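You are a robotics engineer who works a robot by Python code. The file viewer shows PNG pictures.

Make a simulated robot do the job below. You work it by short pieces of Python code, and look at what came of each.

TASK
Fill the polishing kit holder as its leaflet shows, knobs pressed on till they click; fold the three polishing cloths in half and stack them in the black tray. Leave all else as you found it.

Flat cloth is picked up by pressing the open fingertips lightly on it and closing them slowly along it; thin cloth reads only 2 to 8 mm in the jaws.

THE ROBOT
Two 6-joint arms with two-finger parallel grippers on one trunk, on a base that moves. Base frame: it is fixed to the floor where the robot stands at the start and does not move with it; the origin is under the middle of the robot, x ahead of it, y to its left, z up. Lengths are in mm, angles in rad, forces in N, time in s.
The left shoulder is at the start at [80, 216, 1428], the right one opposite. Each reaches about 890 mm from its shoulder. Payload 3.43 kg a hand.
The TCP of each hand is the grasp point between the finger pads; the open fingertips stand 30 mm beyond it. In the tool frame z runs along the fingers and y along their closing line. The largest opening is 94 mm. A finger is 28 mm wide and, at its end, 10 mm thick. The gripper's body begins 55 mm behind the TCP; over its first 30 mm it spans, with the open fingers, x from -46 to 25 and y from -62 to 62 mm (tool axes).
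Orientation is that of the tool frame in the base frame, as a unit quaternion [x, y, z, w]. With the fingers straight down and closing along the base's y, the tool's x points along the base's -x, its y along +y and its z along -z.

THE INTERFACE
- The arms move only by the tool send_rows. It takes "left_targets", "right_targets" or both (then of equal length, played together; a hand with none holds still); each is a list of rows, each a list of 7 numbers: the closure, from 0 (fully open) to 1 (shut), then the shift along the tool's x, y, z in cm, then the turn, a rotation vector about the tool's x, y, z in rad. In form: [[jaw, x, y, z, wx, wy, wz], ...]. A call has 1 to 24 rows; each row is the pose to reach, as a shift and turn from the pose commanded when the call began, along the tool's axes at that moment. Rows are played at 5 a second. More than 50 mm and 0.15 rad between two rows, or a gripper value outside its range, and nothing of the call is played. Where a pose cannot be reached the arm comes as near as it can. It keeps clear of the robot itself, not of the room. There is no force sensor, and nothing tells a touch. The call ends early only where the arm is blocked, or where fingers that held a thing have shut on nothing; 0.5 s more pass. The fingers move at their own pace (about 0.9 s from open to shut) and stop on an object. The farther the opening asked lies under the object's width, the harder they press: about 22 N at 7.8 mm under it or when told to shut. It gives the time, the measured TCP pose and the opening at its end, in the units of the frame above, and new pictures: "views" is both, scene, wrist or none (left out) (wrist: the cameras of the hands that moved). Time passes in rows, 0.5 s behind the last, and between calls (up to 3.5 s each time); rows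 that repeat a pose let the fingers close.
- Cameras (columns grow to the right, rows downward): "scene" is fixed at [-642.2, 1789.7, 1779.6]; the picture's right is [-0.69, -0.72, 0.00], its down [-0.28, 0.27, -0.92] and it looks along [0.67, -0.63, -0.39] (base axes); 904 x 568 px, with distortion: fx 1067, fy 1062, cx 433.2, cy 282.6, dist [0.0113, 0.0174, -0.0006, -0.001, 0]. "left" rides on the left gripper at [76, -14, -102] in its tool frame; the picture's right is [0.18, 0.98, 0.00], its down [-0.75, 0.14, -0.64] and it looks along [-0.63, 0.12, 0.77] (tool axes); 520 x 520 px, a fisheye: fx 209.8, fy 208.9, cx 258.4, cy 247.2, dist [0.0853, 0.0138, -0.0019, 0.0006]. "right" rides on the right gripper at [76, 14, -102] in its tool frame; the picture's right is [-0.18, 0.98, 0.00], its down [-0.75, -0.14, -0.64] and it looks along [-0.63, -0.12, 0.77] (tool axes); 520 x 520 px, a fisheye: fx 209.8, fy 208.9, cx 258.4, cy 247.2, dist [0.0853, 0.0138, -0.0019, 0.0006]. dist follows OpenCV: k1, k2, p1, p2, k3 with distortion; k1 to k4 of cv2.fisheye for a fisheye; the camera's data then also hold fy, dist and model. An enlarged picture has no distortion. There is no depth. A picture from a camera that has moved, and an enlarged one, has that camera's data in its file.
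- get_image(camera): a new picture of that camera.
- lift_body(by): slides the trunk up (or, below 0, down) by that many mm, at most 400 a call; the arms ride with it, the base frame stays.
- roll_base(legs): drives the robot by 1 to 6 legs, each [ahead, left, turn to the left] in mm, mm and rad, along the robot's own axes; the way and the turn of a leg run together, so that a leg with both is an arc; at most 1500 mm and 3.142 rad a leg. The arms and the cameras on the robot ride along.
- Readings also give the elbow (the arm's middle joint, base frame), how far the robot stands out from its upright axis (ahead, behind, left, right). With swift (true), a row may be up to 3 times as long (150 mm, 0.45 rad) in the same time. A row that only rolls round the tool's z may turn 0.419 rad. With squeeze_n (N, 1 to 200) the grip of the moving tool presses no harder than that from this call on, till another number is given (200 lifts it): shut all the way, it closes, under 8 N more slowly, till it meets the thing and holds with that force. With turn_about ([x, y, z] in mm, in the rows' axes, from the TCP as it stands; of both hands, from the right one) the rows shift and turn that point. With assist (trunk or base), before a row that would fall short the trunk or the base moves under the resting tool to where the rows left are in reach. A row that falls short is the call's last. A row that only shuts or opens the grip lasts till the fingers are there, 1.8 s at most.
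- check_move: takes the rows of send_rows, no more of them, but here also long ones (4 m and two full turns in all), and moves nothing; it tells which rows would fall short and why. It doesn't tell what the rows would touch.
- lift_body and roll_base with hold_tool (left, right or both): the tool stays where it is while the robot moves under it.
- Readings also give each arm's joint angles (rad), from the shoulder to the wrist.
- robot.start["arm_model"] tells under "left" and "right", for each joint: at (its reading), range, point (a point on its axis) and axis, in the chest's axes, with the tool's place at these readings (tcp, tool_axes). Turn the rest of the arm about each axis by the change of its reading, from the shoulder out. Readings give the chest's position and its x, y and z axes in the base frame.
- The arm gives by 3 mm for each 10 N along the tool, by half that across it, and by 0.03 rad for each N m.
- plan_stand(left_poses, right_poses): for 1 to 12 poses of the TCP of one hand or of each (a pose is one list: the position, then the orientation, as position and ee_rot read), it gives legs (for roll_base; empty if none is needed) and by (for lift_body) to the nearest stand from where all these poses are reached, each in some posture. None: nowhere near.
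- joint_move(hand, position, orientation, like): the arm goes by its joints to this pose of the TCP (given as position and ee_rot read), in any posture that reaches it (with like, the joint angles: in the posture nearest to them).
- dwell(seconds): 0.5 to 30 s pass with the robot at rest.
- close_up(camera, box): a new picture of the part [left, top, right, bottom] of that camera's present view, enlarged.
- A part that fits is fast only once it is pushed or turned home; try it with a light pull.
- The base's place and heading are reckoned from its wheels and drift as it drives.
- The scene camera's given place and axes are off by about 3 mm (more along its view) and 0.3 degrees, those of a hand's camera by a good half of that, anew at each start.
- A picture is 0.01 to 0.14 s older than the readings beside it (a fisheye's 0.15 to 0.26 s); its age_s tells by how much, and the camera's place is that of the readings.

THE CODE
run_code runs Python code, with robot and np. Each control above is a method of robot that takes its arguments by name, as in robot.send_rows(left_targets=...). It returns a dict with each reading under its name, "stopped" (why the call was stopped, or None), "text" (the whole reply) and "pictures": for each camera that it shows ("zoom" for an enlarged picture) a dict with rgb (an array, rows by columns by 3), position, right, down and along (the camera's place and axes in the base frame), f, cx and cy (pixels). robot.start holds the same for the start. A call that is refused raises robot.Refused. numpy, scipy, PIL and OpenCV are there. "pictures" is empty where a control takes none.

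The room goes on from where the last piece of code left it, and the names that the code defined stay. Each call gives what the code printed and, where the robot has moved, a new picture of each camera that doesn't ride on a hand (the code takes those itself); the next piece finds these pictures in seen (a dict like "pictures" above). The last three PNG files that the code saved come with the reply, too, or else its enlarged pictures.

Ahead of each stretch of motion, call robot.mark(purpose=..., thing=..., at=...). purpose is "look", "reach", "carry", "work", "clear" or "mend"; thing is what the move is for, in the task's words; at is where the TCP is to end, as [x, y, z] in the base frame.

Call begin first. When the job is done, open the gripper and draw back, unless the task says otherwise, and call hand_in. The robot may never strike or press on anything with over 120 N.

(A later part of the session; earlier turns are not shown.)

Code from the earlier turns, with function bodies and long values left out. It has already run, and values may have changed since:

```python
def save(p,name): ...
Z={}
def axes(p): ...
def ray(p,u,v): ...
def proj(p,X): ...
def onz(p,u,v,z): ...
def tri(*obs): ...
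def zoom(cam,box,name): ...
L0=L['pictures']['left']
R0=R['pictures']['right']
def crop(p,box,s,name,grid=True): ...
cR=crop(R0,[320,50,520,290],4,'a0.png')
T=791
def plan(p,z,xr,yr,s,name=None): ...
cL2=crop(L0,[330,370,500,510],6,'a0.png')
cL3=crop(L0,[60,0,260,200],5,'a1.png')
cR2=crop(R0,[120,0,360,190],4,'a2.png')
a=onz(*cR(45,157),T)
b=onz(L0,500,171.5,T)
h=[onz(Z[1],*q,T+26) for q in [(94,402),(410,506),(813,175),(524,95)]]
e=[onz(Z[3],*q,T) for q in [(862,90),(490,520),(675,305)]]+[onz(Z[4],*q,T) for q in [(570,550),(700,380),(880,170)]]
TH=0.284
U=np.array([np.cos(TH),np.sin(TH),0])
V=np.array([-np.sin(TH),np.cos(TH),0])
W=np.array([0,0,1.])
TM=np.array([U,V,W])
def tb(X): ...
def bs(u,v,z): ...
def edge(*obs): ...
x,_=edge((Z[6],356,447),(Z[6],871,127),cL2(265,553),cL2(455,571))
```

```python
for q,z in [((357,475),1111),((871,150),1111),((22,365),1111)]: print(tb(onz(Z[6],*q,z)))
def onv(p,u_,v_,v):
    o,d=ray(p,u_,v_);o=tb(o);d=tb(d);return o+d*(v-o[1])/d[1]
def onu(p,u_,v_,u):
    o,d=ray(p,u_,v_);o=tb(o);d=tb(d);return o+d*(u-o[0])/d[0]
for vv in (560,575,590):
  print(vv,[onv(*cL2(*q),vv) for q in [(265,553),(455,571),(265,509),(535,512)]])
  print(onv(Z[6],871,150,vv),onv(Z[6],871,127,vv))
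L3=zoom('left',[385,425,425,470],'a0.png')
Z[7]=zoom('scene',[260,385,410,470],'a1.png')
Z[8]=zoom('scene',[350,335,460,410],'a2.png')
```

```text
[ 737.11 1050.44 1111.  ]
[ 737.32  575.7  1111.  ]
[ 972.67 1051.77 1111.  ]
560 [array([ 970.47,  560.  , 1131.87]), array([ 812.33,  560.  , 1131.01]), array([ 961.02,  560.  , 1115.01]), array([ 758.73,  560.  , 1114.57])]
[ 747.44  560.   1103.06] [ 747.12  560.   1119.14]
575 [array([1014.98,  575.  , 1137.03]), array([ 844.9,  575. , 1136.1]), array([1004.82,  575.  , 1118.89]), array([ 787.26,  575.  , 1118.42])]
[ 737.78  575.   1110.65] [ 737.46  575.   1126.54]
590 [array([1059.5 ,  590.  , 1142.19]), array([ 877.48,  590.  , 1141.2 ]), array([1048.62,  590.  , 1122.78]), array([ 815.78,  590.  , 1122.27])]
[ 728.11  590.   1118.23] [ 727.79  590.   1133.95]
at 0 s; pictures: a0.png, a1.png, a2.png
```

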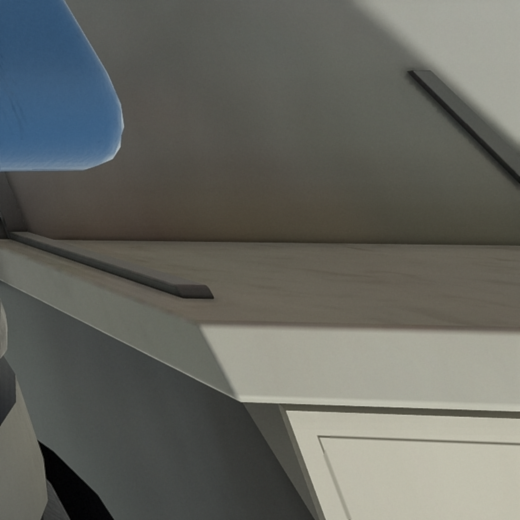

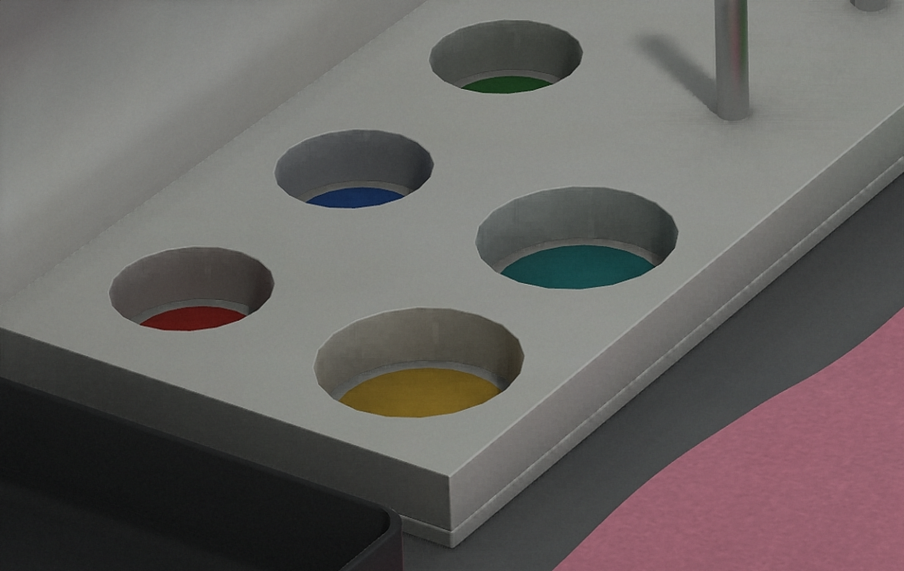

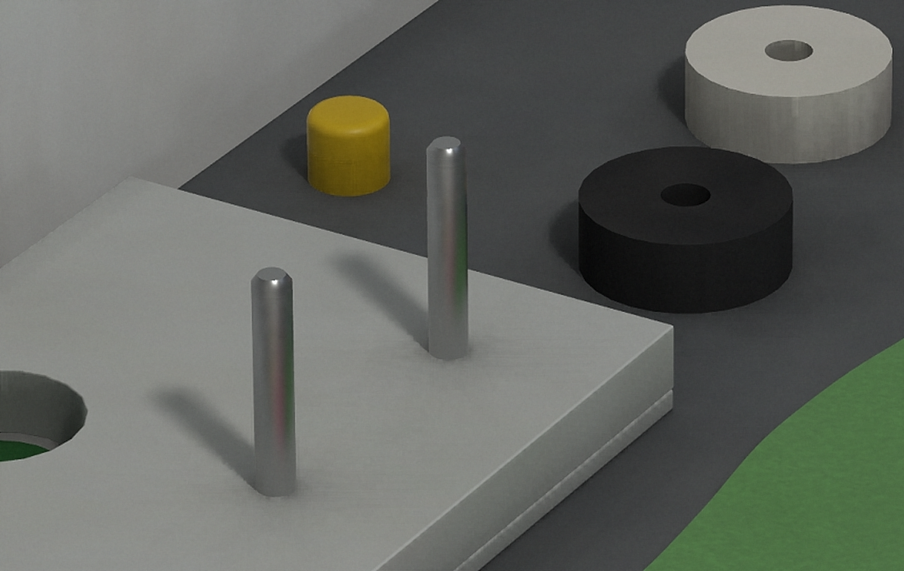

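```python
X,r=tri((L3,201,323),(Z[6],871,150));print('shelf bot corner',tb(X),r)
X,r=tri((L3,240,401),(Z[6],871,127));print('shelf top corner',tb(X),r)
def height(p,bot,top,z0):
    B=onz(p,*bot,z0); zs=np.arange(z0,z0+200,.05); uv=proj(p,np.c_[np.full(len(zs),B[0]),np.full(len(zs),B[1]),zs])
    i=np.argmin(np.abs(uv[:,1]-top[1])); return tb(B),zs[i]-z0
print('holder h',height(Z[7],(451,548),(451,476),T),height(Z[8],(673,407),(673,325),T))
def circ(p,l,r,t,b,z):
    c=onz(p,(l+r)/2,(t+b)/2,z); d=np.linalg.norm(onz(p,l,(t+b)/2,z)-onz(p,r,(t+b)/2,z))*1.0
    o,dd=ray(p,(l+r)/2,(t+b)/2); 
    return tb(c),round(d,1)
HT=T+25
for n,q in dict(red=(109,274,246,331),blue=(275,434,129,209),green=(429,583,19,94),yel=(314,524,307,418),teal=(475,678,186,290)).items(): print(n,circ(Z[7],*q,HT))
print('pin1',height(Z[8],(276,486),(272,273),HT),circ(Z[8],255,297,476,497,HT))
print('pin2',height(Z[8],(448,350),(445,142),HT),circ(Z[8],428,468,341,360,HT))
print('black',height(Z[8],(686,313),(686,244),T),circ(Z[8],578,792,146,244,T+21),circ(Z[8],660,711,183,206,T+21))
print('white',circ(Z[8],685,892,5,97,T+21),circ(Z[8],764,813,39,61,T+21))
print('knobA',height(Z[8],(349,195),(349,133),T),circ(Z[8],308,390,157,195,T))
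print('orange',circ(Z[2],232,342,207,254,T+21),'purple',circ(Z[2],96,202,142,186,T+21))
print('knobB',circ(Z[2],228,272,354,374,T))
print('blue',circ(Z[2],357,446,316,357,T),circ(Z[2],384,432,111,131,T+121))
print('green',circ(Z[2],655,748,400,445,T))
print('teal', height(Z[2],(548,432),(548,359),T))
```

```text
shelf bot corner [ 742.57  566.5  1111.06] [4.2, 4.2]
shelf top corner [ 742.45  565.62 1127.54] [5.1, 5.1]
holder h (array([785.98, 671.05, 791.  ]), np.float64(23.29999999997881)) (array([785.43, 341.39, 791.  ]), np.float64(23.449999999978672))
red (array([905.68, 628.65, 816.  ]), np.float64(47.7))
blue (array([905.36, 548.83, 816.  ]), np.float64(47.5))
green (array([905.57, 468.85, 816.  ]), np.float64(47.5))
yel (array([825.41, 628.83, 816.  ]), np.float64(59.5))
teal (array([825.42, 549.09, 816.  ]), np.float64(59.5))
pin1 (array([826.  , 463.15, 816.  ]), np.float64(58.09999999994716)) (array([825.87, 463.36, 816.  ]), np.float64(10.2))
pin2 (array([826.03, 383.5 , 816.  ]), np.float64(58.14999999994711)) (array([825.9 , 383.72, 816.  ]), np.float64(10.0))
black (array([807.68, 296.23, 791.  ]), np.float64(20.09999999998172)) (array([820.75, 274.13, 812.  ]), np.float64(55.8)) (array([820.78, 273.82, 812.  ]), np.float64(13.3))
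white (array([838.83, 186.83, 812.  ]), np.float64(55.9)) (array([839.13, 186.29, 812.  ]), np.float64(13.2))
knobA (array([918.44, 283.77, 791.  ]), np.float64(18.44999999998322)) (array([924.33, 274.41, 791.  ]), np.float64(21.9))
orange (array([800.2 ,  82.05, 812.  ]), np.float64(56.4)) purple (array([901.  ,  45.97, 812.  ]), np.float64(56.1))
knobB (array([765.78, 187.33, 791.  ]), np.float64(21.6))
blue (array([714.45, 123.05, 791.  ]), np.float64(44.3)) (array([711.51, 130.46, 912.  ]), np.float64(23.3))
green (array([550.31, 132.96, 791.  ]), np.float64(44.5))
teal (array([609.92, 178.66, 791.  ]), np.float64(38.99999999996453))
at 0 s; pictures: none, as the robot has not moved
```

```python
from scipy.spatial.transform import Rotation as Rot, Slerp
from scipy.optimize import least_squares
AM=robot.start['arm_model']
IDX=[0,1,3,4,5,6]
def fk(h,q,full=False):
    m=AM[h];Rm=np.eye(3);t=np.zeros(3);pts=[]
    for i in range(7):
        p=np.array(m['point'][i]);a=np.array(m['axis'][i]);pts.append(Rm@p+t)
        if i==2: continue
        Ri=Rot.from_rotvec(a/np.linalg.norm(a)*(q[i]-m['at'][i])).as_matrix()
        t=t+Rm@(p-Ri@p);Rm=Rm@Ri
    P=Rm@np.array(m['tcp'])+t;Rt=Rm@np.array(m['tool_axes']).T
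    return (P,Rt,pts) if full else (P,Rt)
def ik(h,P,Rt,q0):
    rg=np.array(AM[h]['range'])[IDX]
    def f(x):
        q=np.zeros(7);q[IDX]=x;p,r=fk(h,q)
        return np.r_[p-P,300*Rot.from_matrix(r@Rt.T).as_rotvec()]
    s=least_squares(f,np.clip(np.array(q0)[IDX],rg[:,0]+1e-4,rg[:,1]-1e-4),bounds=(rg[:,0],rg[:,1]),max_nfev=60)
    q=np.zeros(7);q[IDX]=s.x
    return q,np.linalg.norm(s.fun),np.min(np.minimum(s.x-rg[:,0],rg[:,1]-s.x))
RD=np.diag([-1.,1,-1])
def ori(phi=0,psi=0,roll=0):
    # table axes; phi lean forward (deg), psi heading (deg), roll about own z first
    return Rot.from_euler('z',psi,degrees=True).as_matrix()@Rot.from_euler('y',-phi,degrees=True).as_matrix()@Rot.from_euler('z',roll,degrees=True).as_matrix()@RD
print(ori(45))
poses={'green':((550,133,861),45,-20),'red':((547,55,861),45,-20),'blue':((712,128,861),45,-20),
'hg':((905,469,900),45,5),'hr':((905,629,900),48,10),'hr0':((905,629,865),48,10),
'teal':((615,160,840),38,-20),'yel':((655,45,840),38,-25),'hy':((825,629,870),38,10),
'purple':((901,46,826),22,-20),'orange':((800,82,826),22,-20),'knobA':((924,274,826),22,0),'pin':((826,463,920),22,0),'pin0':((826,383,850),22,0)}
for ub,vb,zs in [(200,130,1250),(220,110,1260),(220,110,1220),(190,100,1200)]:
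    print(ub,vb,zs)
    for n,(p,phi,psi) in poses.items():
        q,e,mg=ik('left',np.array(p)-[ub,vb,zs],ori(phi,psi),[0,.5,0,1.3,0,-1.2,0])
        pts=fk('left',q,True)[2]
        print('  ',n,q[IDX],round(e,1),round(mg,2),'elbow',(pts[3]+[ub,vb,zs]).round(),'wrist',(pts[5]+[ub,vb,zs]).round())
```

```text
[[-0.71  0.    0.71]
 [ 0.    1.    0.  ]
 [-0.71  0.   -0.71]]
200 130 1250
   green [-0.88 -0.35  2.38 -0.38 -1.34  0.49] 0.0 0.18 elbow [223. 415. 897.] wrist [ 414.  183. 1006.]
   red [-1.07 -0.16  2.23 -0.49 -1.44  0.63] 0.0 0.33 elbow [269. 365. 887.] wrist [ 411.  105. 1006.]
   blue [-0.52  0.02  2.05 -0.12 -1.29  0.15] 0.0 0.52 elbow [317. 324. 889.] wrist [ 576.  178. 1006.]
   hg [ 0.23  0.45  1.57  0.1  -1.24 -0.13] 0.0 0.77 elbow [466. 389. 940.] wrist [ 761.  456. 1045.]
   hr [ 0.5   0.58  1.33  0.26 -1.11 -0.34] 0.0 0.89 elbow [481. 454. 967.] wrist [ 755.  603. 1037.]
   hr0 [ 0.5   0.56  1.25  0.28 -1.02 -0.37] 0.0 0.99 elbow [476. 452. 962.] wrist [ 755.  603. 1002.]
   teal [-0.58 -0.21  2.26 -0.14 -1.4   0.21] 0.0 0.31 elbow [247. 367. 888.] wrist [ 496.  203. 1002.]
   yel [-0.76  0.06  1.98 -0.2  -1.41  0.29] 0.0 0.59 elbow [323. 305. 891.] wrist [ 541.   98. 1002.]
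   hy [ 0.56  0.45  1.53  0.24 -1.36 -0.36] 0.0 0.65 elbow [441. 446. 939.] wrist [ 701.  607. 1032.]
   purple [-0.46  0.84  0.79 -0.04 -1.24  0.12] 0.0 0.75 elbow [ 543.  214. 1036.] wrist [ 829.   72. 1016.]
   orange [-0.49  0.47  1.45 -0.05 -1.54  0.13] 0.0 0.47 elbow [453. 254. 943.] wrist [ 728.  108. 1016.]
   knobA [-0.13  0.67  1.11 -0.05 -1.39  0.12] 0.0 0.62 elbow [531. 314. 989.] wrist [ 847.  274. 1016.]
   pin [ 0.25  0.5   1.71  0.09 -1.84 -0.2 ] 0.0 0.17 elbow [481. 396. 950.] wrist [ 749.  463. 1110.]
   pin0 [ 0.08  0.39  1.65  0.03 -1.66 -0.07] 0.0 0.35 elbow [450. 359. 929.] wrist [ 749.  383. 1040.]
220 110 1260
   green [-0.9  -0.45  2.42 -0.39 -1.28  0.53] 0.0 0.15 elbow [222. 423. 918.] wrist [ 414.  183. 1006.]
   red [-1.1  -0.25  2.28 -0.51 -1.42  0.67] 0.0 0.29 elbow [275. 374. 900.] wrist [ 411.  105. 1006.]
   blue [-0.49 -0.07  2.1  -0.11 -1.26  0.13] 0.0 0.46 elbow [311. 319. 896.] wrist [ 576.  178. 1006.]
   hg [ 0.28  0.4   1.61  0.14 -1.24 -0.18] 0.0 0.76 elbow [470. 374. 942.] wrist [ 761.  456. 1045.]
   hr [ 0.55  0.55  1.35  0.31 -1.11 -0.39] 0.0 0.89 elbow [488. 440. 970.] wrist [ 755.  603. 1037.]
   hr0 [ 0.55  0.53  1.27  0.32 -1.02 -0.43] 0.0 0.99 elbow [484. 437. 966.] wrist [ 755.  603. 1002.]
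   teal [-0.56 -0.3   2.3  -0.13 -1.35  0.19] 0.0 0.26 elbow [238. 364. 903.] wrist [ 496.  203. 1002.]
   yel [-0.76 -0.02  2.04 -0.2  -1.39  0.29] 0.0 0.52 elbow [321. 306. 897.] wrist [ 541.   98. 1002.]
   hy [ 0.61  0.42  1.54  0.27 -1.35 -0.41] 0.0 0.65 elbow [449. 430. 945.] wrist [ 701.  607. 1032.]
   purple [-0.45  0.72  0.98 -0.04 -1.32  0.1 ] 0.0 0.69 elbow [ 541.  210. 1012.] wrist [ 829.   72. 1016.]
   orange [-0.47  0.38  1.55 -0.04 -1.55  0.11] 0.0 0.46 elbow [451. 249. 938.] wrist [ 728.  108. 1016.]
   knobA [-0.09  0.59  1.21 -0.04 -1.42  0.09] 0.0 0.59 elbow [531. 304. 980.] wrist [ 847.  274. 1016.]
   pin [ 0.3   0.46  1.75  0.11 -1.84 -0.25] 0.0 0.17 elbow [484. 382. 951.] wrist [ 749.  463. 1110.]
   pin0 [ 0.13  0.33  1.71  0.05 -1.66 -0.11] 0.0 0.35 elbow [452. 345. 930.] wrist [ 749.  383. 1040.]
220 110 1220
   green [-0.9  -0.4   2.52 -0.38 -1.42  0.47] 0.0 0.05 elbow [233. 410. 872.] wrist [ 414.  183. 1006.]
   red [-1.1  -0.2   2.37 -0.51 -1.54  0.6 ] 0.0 0.2 elbow [284. 358. 858.] wrist [ 411.  105. 1006.]
   blue [-0.49 -0.02  2.19 -0.1  -1.39  0.12] 0.0 0.38 elbow [326. 311. 857.] wrist [ 576.  178. 1006.]
   hg [ 0.28  0.45  1.68  0.14 -1.35 -0.16] 0.0 0.66 elbow [482. 377. 909.] wrist [ 761.  456. 1045.]
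   hr [ 0.55  0.58  1.43  0.29 -1.22 -0.36] 0.0 0.79 elbow [496. 445. 937.] wrist [ 755.  603. 1037.]
   hr0 [ 0.55  0.55  1.36  0.3  -1.13 -0.39] 0.0 0.88 elbow [489. 441. 931.] wrist [ 755.  603. 1002.]
   teal [-0.56 -0.25  2.4  -0.13 -1.49  0.17] 0.0 0.17 elbow [253. 355. 860.] wrist [ 496.  203. 1002.]
   yel [-0.76  0.02  2.13 -0.19 -1.51  0.27] 0.0 0.44 elbow [333. 295. 859.] wrist [ 541.   98. 1002.]
   hy [ 0.61  0.46  1.61  0.27 -1.46 -0.38] 0.0 0.55 elbow [458. 437. 912.] wrist [ 701.  607. 1032.]
   purple [-0.45  0.73  1.08 -0.04 -1.43  0.1 ] 0.0 0.57 elbow [543. 209. 975.] wrist [ 829.   72. 1016.]
   orange [-0.47  0.42  1.63 -0.04 -1.66  0.11] 0.0 0.34 elbow [461. 244. 904.] wrist [ 728.  108. 1016.]
   knobA [-0.09  0.61  1.3  -0.03 -1.53  0.09] 0.0 0.48 elbow [537. 303. 945.] wrist [ 847.  274. 1016.]
   pin [ 0.3   0.51  1.8   0.12 -1.94 -0.23] 0.0 0.07 elbow [501. 387. 923.] wrist [ 749.  463. 1110.]
   pin0 [ 0.13  0.38  1.78  0.05 -1.77 -0.11] 0.0 0.24 elbow [466. 347. 897.] wrist [ 749.  383. 1040.]
190 100 1200
   green [-0.74 -0.32  2.54 -0.28 -1.47  0.32] 0.0 0.03 elbow [211. 370. 845.] wrist [ 414.  183. 1006.]
   red [-0.98 -0.15  2.4  -0.43 -1.57  0.48] 0.0 0.17 elbow [260. 330. 836.] wrist [ 411.  105. 1006.]
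   blue [-0.42  0.07  2.16 -0.05 -1.44  0.06] 0.0 0.41 elbow [326. 290. 841.] wrist [ 576.  178. 1006.]
   hg [ 0.28  0.55  1.57  0.14 -1.35 -0.17] 0.0 0.66 elbow [482. 376. 910.] wrist [ 761.  456. 1045.]
   hr [ 0.53  0.69  1.3   0.29 -1.19 -0.35] 0.0 0.81 elbow [492. 447. 943.] wrist [ 755.  603. 1037.]
   hr0 [ 0.53  0.66  1.24  0.3  -1.11 -0.38] 0.0 0.9 elbow [486. 443. 936.] wrist [ 755.  603. 1002.]
   teal [-0.46 -0.16  2.39 -0.07 -1.57  0.09] 0.0 0.18 elbow [251. 325. 837.] wrist [ 496.  203. 1002.]
   yel [-0.68  0.09  2.12 -0.15 -1.56  0.19] 0.0 0.45 elbow [324. 272. 843.] wrist [ 541.   98. 1002.]
   hy [ 0.59  0.56  1.51  0.26 -1.45 -0.37] 0.0 0.55 elbow [455. 441. 913.] wrist [ 701.  607. 1032.]
   purple [-0.41  0.83  0.97 -0.02 -1.41  0.06] 0.0 0.6 elbow [537. 199. 982.] wrist [ 829.   72. 1016.]
   orange [-0.42  0.5   1.56 -0.03 -1.68  0.07] 0.0 0.33 elbow [457. 231. 899.] wrist [ 728.  108. 1016.]
   knobA [-0.07  0.72  1.17 -0.03 -1.51  0.07] 0.0 0.5 elbow [535. 296. 951.] wrist [ 847.  274. 1016.]
   pin [ 0.3   0.62  1.68  0.12 -1.93 -0.24] 0.0 0.08 elbow [499. 386. 926.] wrist [ 749.  463. 1110.]
   pin0 [ 0.14  0.48  1.68  0.05 -1.78 -0.12] 0.0 0.23 elbow [467. 343. 895.] wrist [ 749.  383. 1040.]
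at 0 s; pictures: none, as the robot has not moved
```

```python
poses={'pregreen':((500,142,935),46,-10),'green':((550,133,861),46,-10),'greenup':((550,133,930),46,-10),'red':((547,55,861),46,-15),'prered':((500,68,935),46,-15),
'hg':((905,469,900),46,5),'hr':((905,629,897),48,15),'hr0':((905,629,865),48,15),'hy':((825,629,870),38,15),
'purple':((901,46,826),25,-25),'knobA':((924,274,826),22,0),'pin':((826,463,920),22,0),'pin0':((826,383,850),22,0)}
for ub,vb,zs in [(200,130,1310),(200,110,1300)]:
    print(ub,vb,zs)
    for n,(p,phi,psi) in poses.items():
        q,e,mg=ik('left',np.array(p)-[ub,vb,zs],ori(phi,psi),[0,.5,0,1.3,0,-1.2,0])
        pts=fk('left',q,True)[2]
        print('  ',n,q[IDX],round(e,1),round(mg,2),'elbow',(pts[3]+[ub,vb,zs]).round(),'wrist',(pts[5]+[ub,vb,zs]).round())

# ---- motion helper: everything in table axes (robot's reckoned frame) ----
st=robot.start
def meas(r,h): return tb(r[h+'_position']), TM@Rot.from_quat(r[h+'_ee_rot']).as_matrix()
CMD={h:[*meas(st,h),0.0] for h in('left','right')}
LAST=st
def J(op): return float(np.clip(1-op/94.,0,1))
def dense(start,wps):
    # wps: dict(p,R,j,v,r); returns samples of (p,R,j) and time
    nodes=[dict(p=np.array(start[0],float),R=start[1],j=start[2],v=0,r=0)]
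    for w in wps:
        n=dict(nodes[-1]);n['r']=0;n['v']=200;n.update(w);n['p']=np.array(n['p'],float);nodes.append(n)
    def lerp(a,b,t):
        Rr=Rot.from_rotvec(Rot.from_matrix(b[1]@a[1].T).as_rotvec()*t).as_matrix()@a[1]
        return (a[0]+(b[0]-a[0])*t,Rr,a[2]+(b[2]-a[2])*t)
    N=[(n['p'],n['R'],n['j']) for n in nodes];out=[];vs=[];cur=N[0]
    for i in range(1,len(N)):
        r=nodes[i]['r'] if i<len(N)-1 else 0
        if r>0:
            l0=np.linalg.norm(N[i][0]-N[i-1][0]);l1=np.linalg.norm(N[i+1][0]-N[i][0])
            a=lerp(N[i],N[i-1],min(.5,r/max(l0,1e-6)));b=lerp(N[i],N[i+1],min(.5,r/max(l1,1e-6)))
        else: a=N[i]
        for t in np.linspace(0,1,30)[1:]: out.append(lerp(cur,a,t));vs.append(nodes[i]['v'])
        cur=a
        if r>0:
            for t in np.linspace(0,1,20)[1:]:
                out.append(lerp(lerp(a,N[i],t),lerp(N[i],b,t),t));vs.append(nodes[i]['v']*(1-t)+nodes[i+1]['v']*t)
            cur=b
    out=[N[0]]+out;vs=np.array(vs,float)
    ds=np.array([max(np.linalg.norm(b[0]-a[0]),340*Rot.from_matrix(b[1]@a[1].T).magnitude(),40*abs(b[2]-a[2]),1e-6) for a,b in zip(out,out[1:])])
    s=np.r_[0,np.cumsum(ds)];acc=500
    v=np.r_[vs[0],vs];v[0]=min(v[0],50);v[-1]=min(v[-1],30)
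    for i in range(1,len(v)): v[i]=min(v[i],np.sqrt(v[i-1]**2+2*acc*ds[i-1]))
    for i in range(len(v)-2,-1,-1): v[i]=min(v[i],np.sqrt(v[i+1]**2+2*acc*ds[i]))
    t=np.r_[0,np.cumsum(2*ds/(v[1:]+v[:-1]))]
    def at(x):
        i=min(max(np.searchsorted(t,x)-1,0),len(t)-2);return lerp(out[i],out[i+1],min(1,(x-t[i])/(t[i+1]-t[i])))
    return at,t[-1]
def torows(start,seq):
    return [[float(np.clip(j,0,1)),*map(float,start[1].T@(p-start[0])/10),*map(float,Rot.from_matrix(start[1].T@Rr).as_rotvec())] for p,Rr,j in seq]
def show(r,hs=('left',)):
    for h in hs:
        p,Rr=meas(r,h);e=Rot.from_matrix(Rr@CMD[h][1].T).as_rotvec()
        print(h,'at',p,'err',p-CMD[h][0],'rot err mrad',(e*1000).round(1),'open',r[h+'_opening'],'q',np.array(r[h+'_joint angles'])[IDX],'t',r['time_s'],'stopped:',r['stopped'])
def play(seqs,views='none',check=False,**kw):
    global LAST
    n=len(next(iter(seqs.values())))
    for k in range(0,n,24):
        args={h+'_targets':torows(CMD[h],s[k:k+24]) for h,s in seqs.items()}
        if check: 
            print(n,'rows:',robot.check_move(**args)['text'][:600]);return
        r=robot.send_rows(views=views if k+24>=n else 'none',**args,**kw);LAST=r
        for h,s in seqs.items(): CMD[h]=list(s[k:k+24][-1])
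        if r['stopped']: print(r['text']);break
    show(r,list(seqs));return r
def mkseq(left=None,right=None,tail=None):
    D={h:dense(CMD[h],w) for h,w in(('left',left),('right',right)) if w}
    n=max(1,int(np.ceil(max(d[1] for d in D.values())/.2)))
    return {h:[d[0](d[1]*(k+1)/n) for k in range(n)] for h,d in D.items()}
def go(left=None,right=None,**kw): return play(mkseq(left,right),**kw)
def grip(j,hs=('left',),**kw): return play({h:[(CMD[h][0],CMD[h][1],j)] for h in hs},**kw)
def mark(purpose,thing,p): robot.mark(purpose=purpose,thing=thing,at=[float(x) for x in bs(*p)])
# poses that are to hold after the drive and the lowering
UB,VB,DZ=200,120,-123
def before(p,Rr):  # table pose after drive -> table pose now
    c=np.array(p,float)-[UB,VB,DZ]; return TM@c, TM@Rr
pl,Rl=before((500,142,940),ori(46,-10)); pr,Rr_=before((520,-150,930),ori(10,0))
go(left=[dict(p=pl,R=Rl,j=J(62))],right=[dict(p=pr,R=Rr_)],check=True)
print(bs(*pl),bs(*pr))
```

```text
200 130 1310
   pregreen [-1.17 -0.39  2.45 -0.65 -1.55  0.84] 0.0 0.11 elbow [239. 442. 961.] wrist [ 355.  168. 1077.]
   green [-0.98 -0.36  2.19 -0.58 -1.26  0.82] 0.0 0.38 elbow [229. 422. 958.] wrist [ 405.  159. 1003.]
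   greenup [-0.98 -0.3   2.37 -0.55 -1.47  0.69] 0.0 0.2 elbow [240. 405. 953.] wrist [ 405.  159. 1072.]
   red [-1.11 -0.19  2.06 -0.59 -1.31  0.84] 0.0 0.51 elbow [265. 375. 947.] wrist [ 405.   93. 1003.]
   prered [-1.26 -0.21  2.32 -0.65 -1.59  0.81] 0.0 0.25 elbow [267. 384. 948.] wrist [ 358.  106. 1077.]
   hg [ 0.23  0.4   1.45  0.12 -1.05 -0.16] 0.0 0.95 elbow [451. 385. 991.] wrist [ 758.  456. 1042.]
   hr [ 0.47  0.54  1.2   0.2  -0.92 -0.26] 0.0 1.09 elbow [ 473.  444. 1018.] wrist [ 758.  590. 1034.]
   hr0 [ 0.47  0.54  1.1   0.21 -0.82 -0.29] 0.0 1.06 elbow [ 473.  444. 1018.] wrist [ 758.  590. 1002.]
   hy [ 0.54  0.4   1.42  0.18 -1.18 -0.29] 0.0 0.83 elbow [430. 435. 991.] wrist [ 703.  596. 1032.]
   purple [-0.45  0.84  0.58 -0.01 -0.98  0.02] 0.0 0.54 elbow [ 545.  217. 1096.] wrist [ 823.   83. 1012.]
   knobA [-0.13  0.67  0.91 -0.05 -1.2   0.13] 0.0 0.8 elbow [ 532.  314. 1049.] wrist [ 847.  274. 1016.]
   pin [ 0.25  0.43  1.62  0.09 -1.68 -0.22] 0.0 0.33 elbow [459. 390. 997.] wrist [ 749.  463. 1110.]
   pin0 [ 0.08  0.34  1.53  0.03 -1.49 -0.08] 0.0 0.52 elbow [436. 358. 981.] wrist [ 749.  383. 1040.]
200 110 1300
   pregreen [-1.13 -0.44  2.52 -0.63 -1.54  0.8 ] 0.0 0.05 elbow [228. 435. 957.] wrist [ 355.  168. 1077.]
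   green [-0.93 -0.4   2.25 -0.54 -1.25  0.77] 0.0 0.32 elbow [216. 411. 952.] wrist [ 405.  159. 1003.]
   greenup [-0.93 -0.34  2.43 -0.52 -1.46  0.64] 0.0 0.13 elbow [229. 394. 946.] wrist [ 405.  159. 1072.]
   red [-1.08 -0.24  2.13 -0.57 -1.32  0.8 ] 0.0 0.44 elbow [256. 369. 939.] wrist [ 405.   93. 1003.]
   prered [-1.23 -0.26  2.39 -0.63 -1.59  0.77] 0.0 0.18 elbow [261. 378. 940.] wrist [ 358.  106. 1077.]
   hg [ 0.27  0.42  1.45  0.15 -1.08 -0.19] 0.0 0.93 elbow [455. 373. 984.] wrist [ 758.  456. 1042.]
   hr [ 0.5   0.57  1.17  0.22 -0.94 -0.3 ] 0.0 1.07 elbow [ 479.  435. 1015.] wrist [ 758.  590. 1034.]
   hr0 [ 0.5   0.57  1.08  0.24 -0.84 -0.33] 0.0 1.04 elbow [ 478.  435. 1015.] wrist [ 758.  590. 1002.]
   hy [ 0.57  0.43  1.39  0.2  -1.19 -0.32] 0.0 0.81 elbow [436. 426. 987.] wrist [ 703.  596. 1032.]
   purple [-0.42  0.77  0.74  0.01 -1.08 -0.02] 0.0 0.7 elbow [ 535.  211. 1067.] wrist [ 823.   83. 1012.]
   knobA [-0.09  0.66  0.97 -0.04 -1.24  0.1 ] 0.0 0.76 elbow [ 529.  303. 1036.] wrist [ 847.  274. 1016.]
   pin [ 0.29  0.45  1.61  0.11 -1.7  -0.25] 0.0 0.31 elbow [465. 380. 991.] wrist [ 749.  463. 1110.]
   pin0 [ 0.12  0.35  1.54  0.05 -1.52 -0.12] 0.0 0.49 elbow [439. 345. 973.] wrist [ 749.  383. 1040.]
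13 rows: left hand would fall short: row 8, 9, 10, 11, 12, 13 (row 8: joint 3 at its end (1 is at the shoulder); short by 29.0 mm and 0.052 rad; no clear posture reaches the last pose from here; it does with the base -71.0 mm ahead and -71.0 to the left; it does with the tool turned by [-0.175, 0.035, -0.192] rad about the base axes; with assist the robot looks for a place from which the rows are in reach)
right hand would fall short: row 4, 5, 6, 7, 8, 9, 10, 11, 12, 13 (row 4: joint 5 at its end (1 is at the shoulder); short by 22.0 mm and 0.0 rad; the last pose is in reach with the trunk moved by 50
[ 300.   22. 1063.] [ 320. -270. 1053.]
at 0 s; pictures: scene
```

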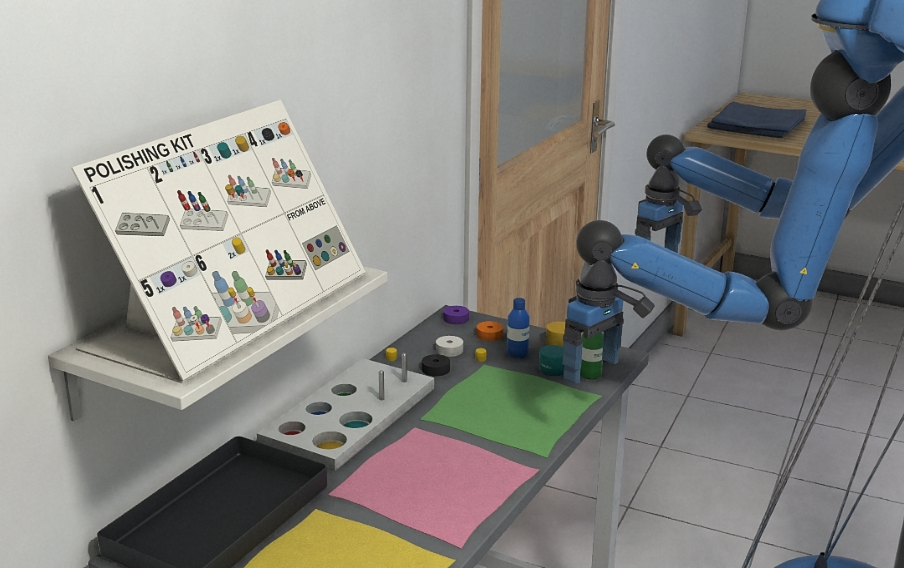

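```python
UB,VB,DZ=195,135,-120
pl,Rl=before((502,142,935),ori(46,-10)); pr,Rr_=before((560,-130,900),ori(25,0))
via=tb([400,230,990])
WL=[dict(p=via,R=TM@ori(28,-5),j=J(78),r=150),dict(p=pl,R=Rl,j=J(62))]
WR=[dict(p=pr,R=Rr_)]
go(left=WL,right=WR,check=True)
def ikpath(h,seq):
    q=LAST[h+'_joint angles'];c=np.array(LAST['chest position']);A=np.array(LAST['chest axes'])
    out=[]
    for p,Rr,j in seq:
        q,e,mg=ik(h,A@(bs(*p)-c),A@TM.T@Rr,q);pts=fk(h,q,True)[2]
        out.append((q[IDX],e,mg,tb(A.T@pts[3]+c),tb(A.T@pts[5]+c)))
    return out
s=mkseq(WL,WR)
for h in s: print(h,[round(o[2],2) for o in ikpath(h,s[h])])
```

```text
14 rows: left hand would fall short: row 14 (row 14: the arm would meet the robot's body; short by 15.0 mm and 0.017 rad; no clear posture reaches the last pose from here; it does with the base -71.0 mm ahead and -71.0 to the left; it does with the tool turned by [-0.175, 0.035, -0.192] rad about the base axes; with assist the robot looks for a place from which the rows are in reach)
left [np.float64(0.02), np.float64(0.06), np.float64(0.12), np.float64(0.19), np.float64(0.28), np.float64(0.24), np.float64(0.19), np.float64(0.15), np.float64(0.12), np.float64(0.09), np.float64(0.08), np.float64(0.09), np.float64(0.11), np.float64(0.12)]
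right [np.float64(0.1), np.float64(0.08), np.float64(0.07), np.float64(0.07), np.float64(0.07), np.float64(0.08), np.float64(0.1), np.float64(0.13), np.float64(0.16), np.float64(0.2), np.float64(0.19), np.float64(0.15), np.float64(0.12), np.float64(0.11)]
at 0 s; pictures: scene
```

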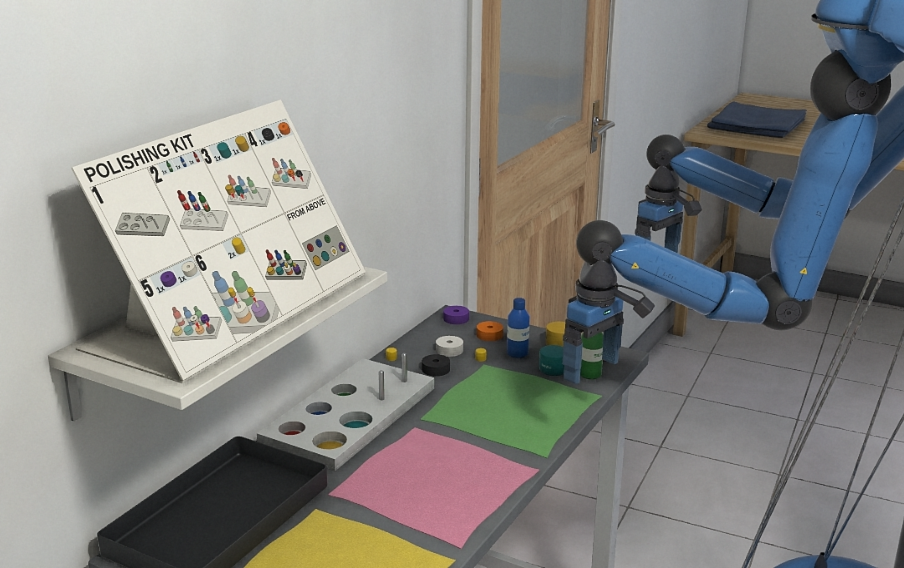

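```python
def chk(h,poses):
    rows=torows(CMD[h],[(p,Rr,0.3) for p,Rr in poses]); return robot.check_move(**{h+'_targets':rows})['text'][:230]
def back(p,Rr,d,up=0): return np.array(p,float)-Rr[:,2]*d+[0,0,up]
for UB,VB,DZ,psi in [(195,135,-120,-25),(180,135,-125,-20),(175,120,-125,-20),(180,120,-125,-25)]:
    Rg=ori(46,psi);Rr=ori(46,psi-8)
    ps=[(via,TM@ori(28,-5))]+[before(*x) for x in [(back((550,133,863),Rg,75,20),Rg),((550,133,863),Rg),((550,133,935),Rg),(back((547,55,863),Rr,75,20),Rr),((547,55,863),Rr),((547,55,930),Rr),((901,46,826),ori(25,-25)),((905,629,865),ori(48,15))]]
    print(UB,VB,DZ,psi,chk('left',ps))
```

```text
195 135 -120 -25 left hand would fall short: row 5, 6, 7, 8, 9 (row 5: the arm would meet the other arm; short by 48.0 mm and 0.105 rad; another posture of the arm reaches the last pose; with assist the robot looks for a place from which the rows 
180 135 -125 -20 left hand would fall short: row 4, 5, 6, 7, 8, 9 (row 4: the arm would meet the other arm; short by 17.0 mm and 0.0 rad; another posture of the arm reaches the last pose; with assist the robot looks for a place from which the rows
175 120 -125 -20 left hand would fall short: row 5, 6, 7, 8, 9 (row 5: the arm would meet the other arm; short by 70.0 mm and 0.14 rad; another posture of the arm reaches the last pose; with assist the robot looks for a place from which the rows a
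180 120 -125 -25 left hand would fall short: row 5, 6, 7, 8, 9 (row 5: the arm would meet the other arm; short by 37.0 mm and 0.07 rad; another posture of the arm reaches the last pose; with assist the robot looks for a place from which the rows a
at 0 s; pictures: scene
```

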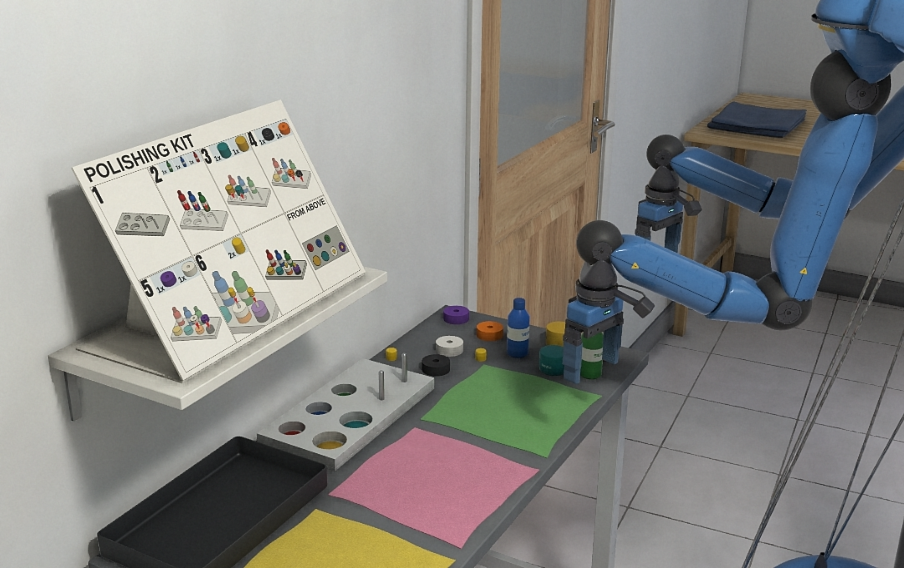

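```python
def chk2(pl_,pr_):
    return robot.check_move(left_targets=torows(CMD['left'],[(p,Rr,0.3) for p,Rr in pl_]),right_targets=torows(CMD['right'],[(p,Rr,0) for p,Rr in pr_]))['text'][:230]
for UB,VB,DZ,psi in [(195,135,-120,-25),(180,135,-125,-20),(175,120,-125,-20),(180,120,-125,-25)]:
    Rg=ori(46,psi);Rr=ori(46,psi-8)
    ps=[(via,TM@ori(28,-5))]+[before(*x) for x in [(back((550,133,863),Rg,75,20),Rg),((550,133,863),Rg),((550,133,935),Rg),(back((547,55,863),Rr,75,20),Rr),((547,55,863),Rr),((547,55,930),Rr),((901,46,826),ori(25,-25)),((905,629,865),ori(48,15))]]
    print(UB,VB,DZ,psi,chk2(ps,[before((550,-150,900),ori(25,0))]*len(ps)))
```

```text
195 135 -120 -25 every row is in reach
180 135 -125 -20 left hand would fall short: row 8 (row 8: the arm is stretched; short by 5.0 mm and 0.0 rad; another posture of the arm reaches the last pose; with assist the robot looks for a place from which the rows are in reach)
175 120 -125 -20 every row is in reach
180 120 -125 -25 every row is in reach
at 0 s; pictures: scene
```

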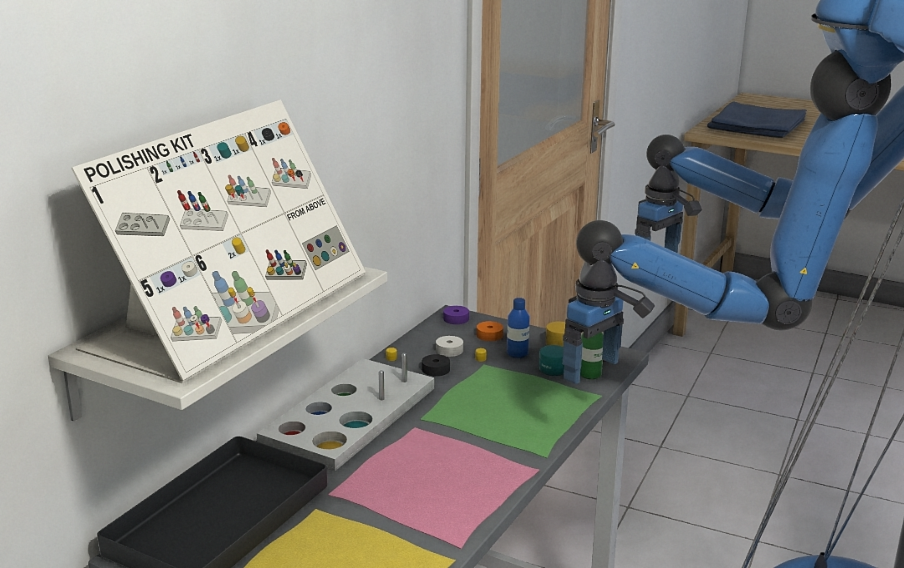

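```python
UB,VB,DZ=190,120,-125
Rg=ori(46,-25); pg=back((550,133,863),Rg,75,20)
pl,Rl=before(pg,Rg); pr,Rr_=before((550,-150,900),ori(25,0))
WL=[dict(p=via,R=TM@ori(28,-10),j=J(78),r=150,v=220),dict(p=pl,R=Rl,j=J(62),v=220)]
WR=[dict(p=pr,R=Rr_)]
mark('reach','green bottle',(550,133,863))
r=go(left=WL,right=WR)
def ride(r0,r):
    # carry the commanded poses along with the chest
    A0=np.array(r0['chest axes']);A1=np.array(r['chest axes']);c0=np.array(r0['chest position']);c1=np.array(r['chest position'])
    M=A1.T@A0
    for h in CMD:
        CMD[h][0]=tb(M@(bs(*CMD[h][0])-c0)+c1); u_,_,vt=np.linalg.svd(TM@M@TM.T@CMD[h][1]);CMD[h][1]=u_@vt
def roll(legs,**kw):
    global LAST
    r0=LAST;r=robot.roll_base(legs=legs,**kw);LAST=r;ride(r0,r);show(r,('left','right'));print(r['robot x, y, heading'],tb(r['chest position']));return r
def lift(by):
    global LAST
    r0=LAST;r=robot.lift_body(by=by);LAST=r;ride(r0,r);show(r,('left','right'));print(tb(r['chest position']));return r
if not r['stopped']:
    d=bs(UB,VB,0);a=Rot.from_euler('z',-TH/2).apply(d)*(TH/2)/np.sin(TH/2)
    r=roll([[float(a[0]),float(a[1]),TH]])
    print(r['text'])
L4=robot.get_image(camera='left')['pictures']['left'];R4=robot.get_image(camera='right')['pictures']['right']
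crop(L4,[0,0,520,520],2,'a0.png');crop(R4,[0,0,520,520],2,'a1.png');
```

```text
left at [ 308.19  -52.66 1060.4 ] err [-0.48  0.14  0.3 ] rot err mrad [ 1.3 -1.6  3.6] open 63.0 q [-0.89 -0.52  2.55 -0.34 -1.3   0.42] t 2.9 stopped: None
right at [ 269.76 -359.9  1025.4 ] err [-0.16  0.15  0.4 ] rot err mrad [-0.9 -3.  -0. ] open 94.1 q [ 0.27 -0.35  2.48  0.12 -1.7  -0.23] t 2.9 stopped: None
left at [ 505.41  161.56 1060.1 ] err [-0.18 -0.28  0.32] rot err mrad [ 1.6 -1.7  2.2] open 63.0 q [-0.88 -0.52  2.55 -0.33 -1.3   0.42] t 5.3 stopped: None
right at [ 559.16 -142.9  1025.3 ] err [-0.05  0.3   0.3 ] rot err mrad [-0.  -4.8  0.4] open 94.1 q [ 0.27 -0.35  2.48  0.12 -1.7  -0.23] t 5.3 stopped: None
[154.2, 168.2, 0.303] [ 195.64  121.34 1427.6 ]
time_s: 5.3
left_position: [439.9, 296.7, 1060.1]
left_ee_rot: [0.062, 0.918, -0.026, 0.39]
left_opening: 63.0
left_joint angles: [-0.883, -0.52, 0.0, 2.552, -0.332, -1.297, 0.417]
left_elbow: [42.0, 481.0, 1095.0]
right_position: [576.8, 19.5, 1025.3]
right_ee_rot: [-0.146, 0.965, 0.032, 0.216]
right_opening: 94.1
right_joint angles: [0.272, -0.349, 0.0, 2.477, 0.115, -1.7, -0.232]
right_elbow: [204.0, -15.0, 1075.0]
trunk travel left (down, up): [-759.0, 81.0]
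robot x, y, heading: [154.2, 168.2, 0.303]
stands out: [390.0, 360.0, 410.0, 340.0]
chest position: [153.8, 171.3, 1427.6]
chest axes: [[0.9554, 0.2952, -0.0011], [-0.2952, 0.9554, -0.001], [0.0008, 0.0013, 1.0]]
at 5 s; pictures: scene, a0.png, a1.png
```

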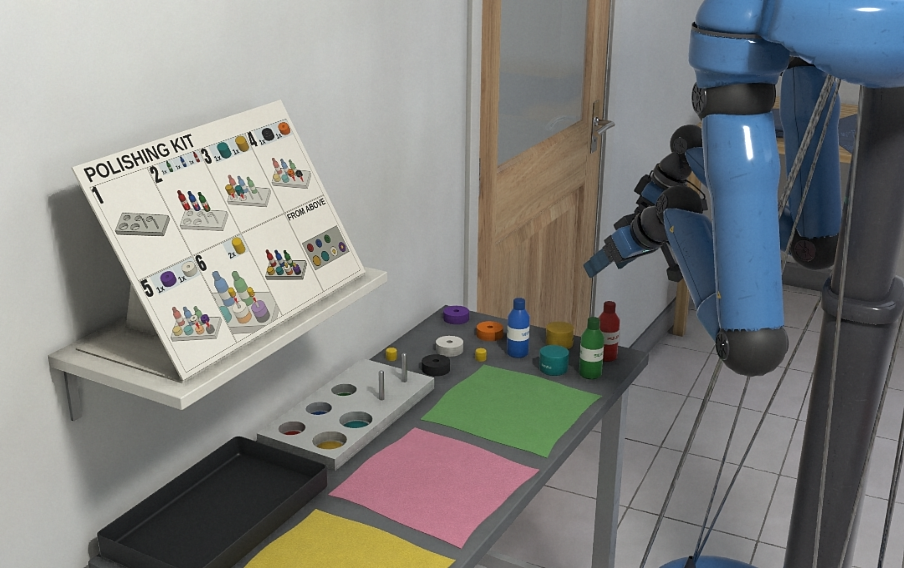

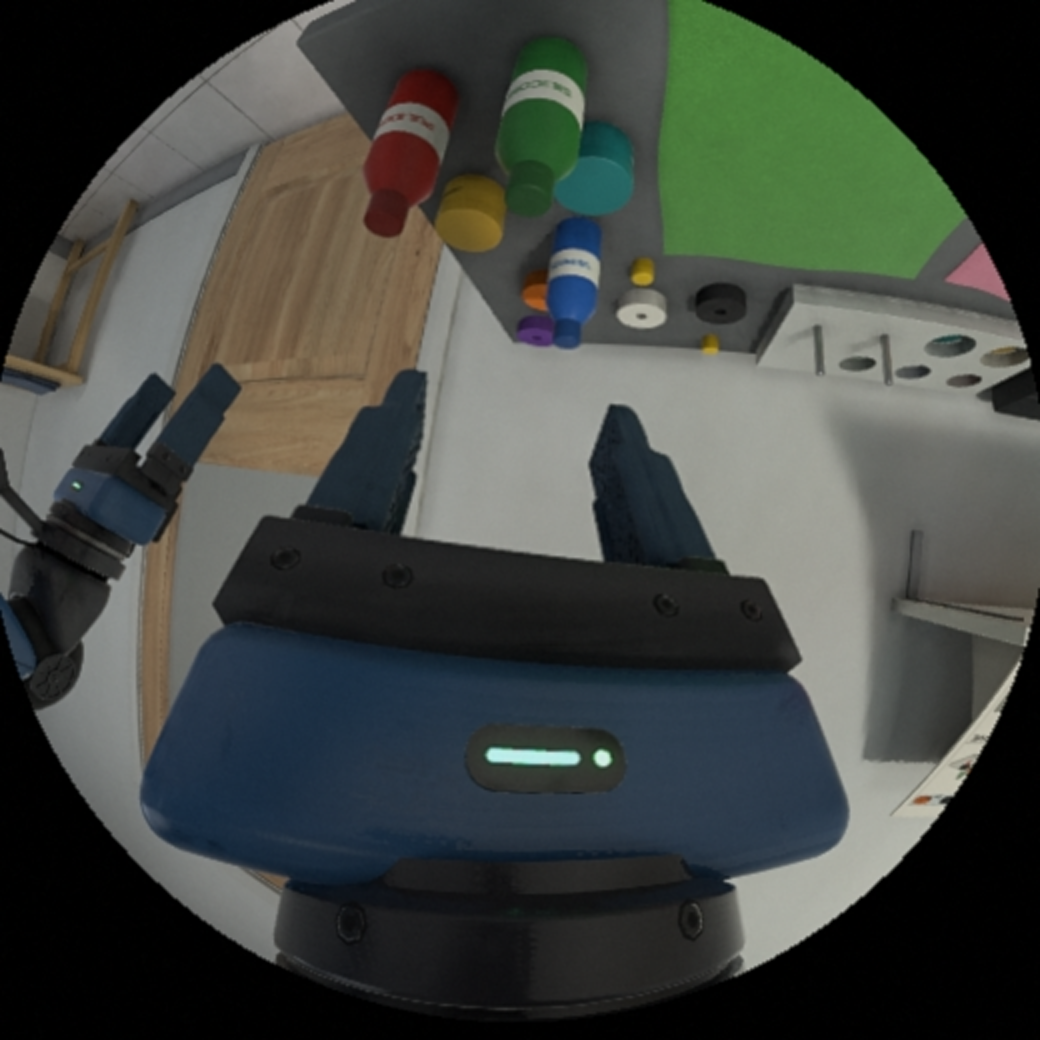

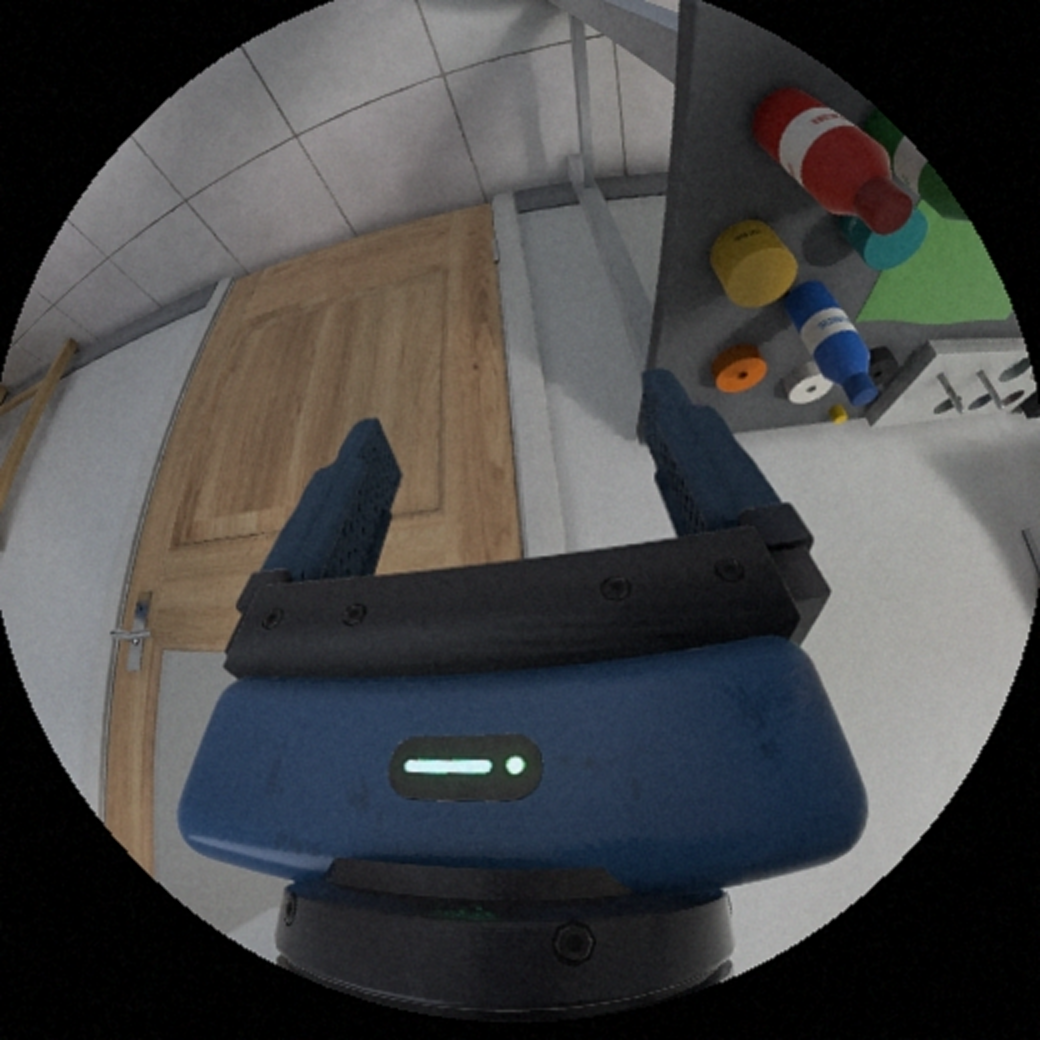

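```python
Z[9]=zoom('scene',[490,290,640,385],'a0.png')
L5=zoom('left',[255,110,385,190],'a1.png')
L6=zoom('left',[385,135,465,205],'a2.png')
```

```text
at 5 s; pictures: a0.png, a1.png, a2.png
```

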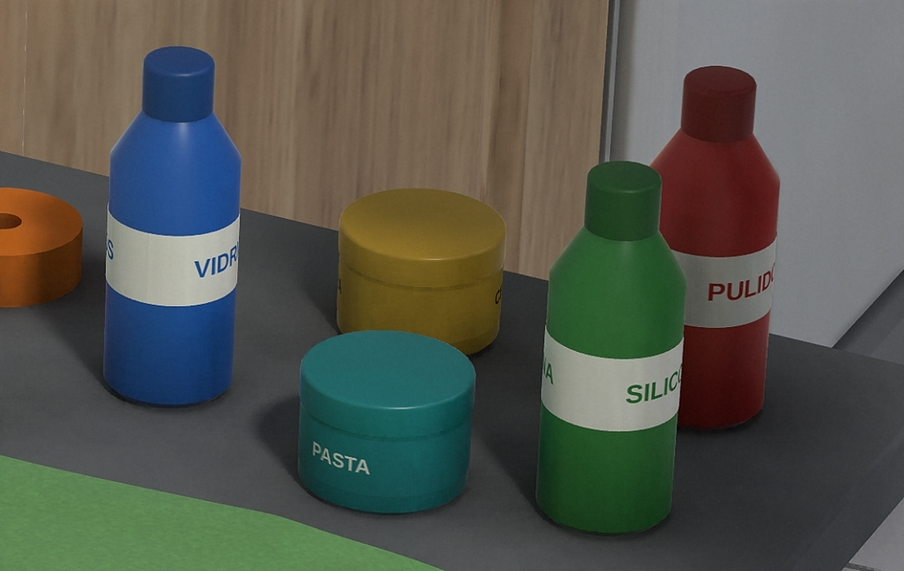

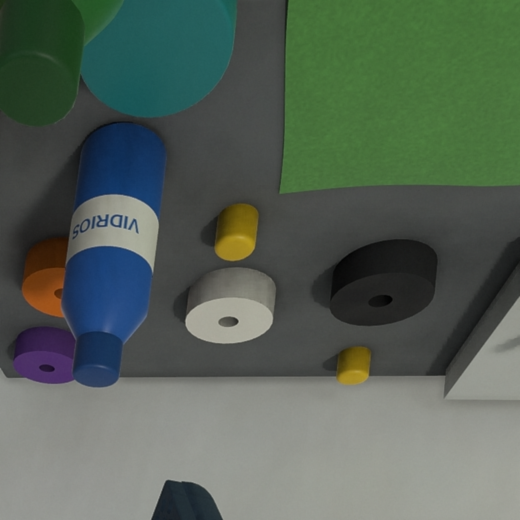

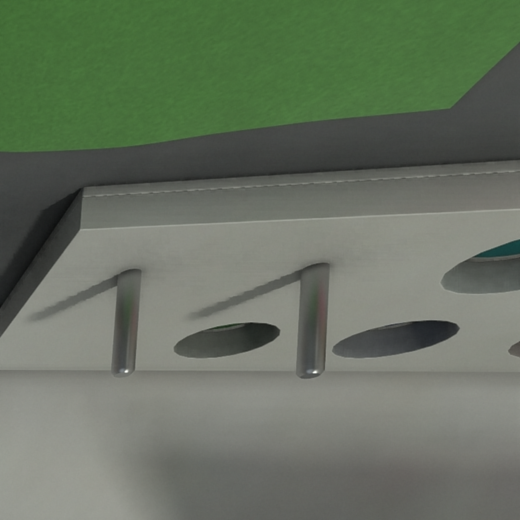

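```python
L7=zoom('left',[175,50,325,130],'a0.png')
R5=zoom('right',[350,150,450,225],'a1.png')
Z[10]=zoom('scene',[380,295,530,390],'a2.png')
```

```text
at 5 s; pictures: a0.png, a1.png, a2.png
```

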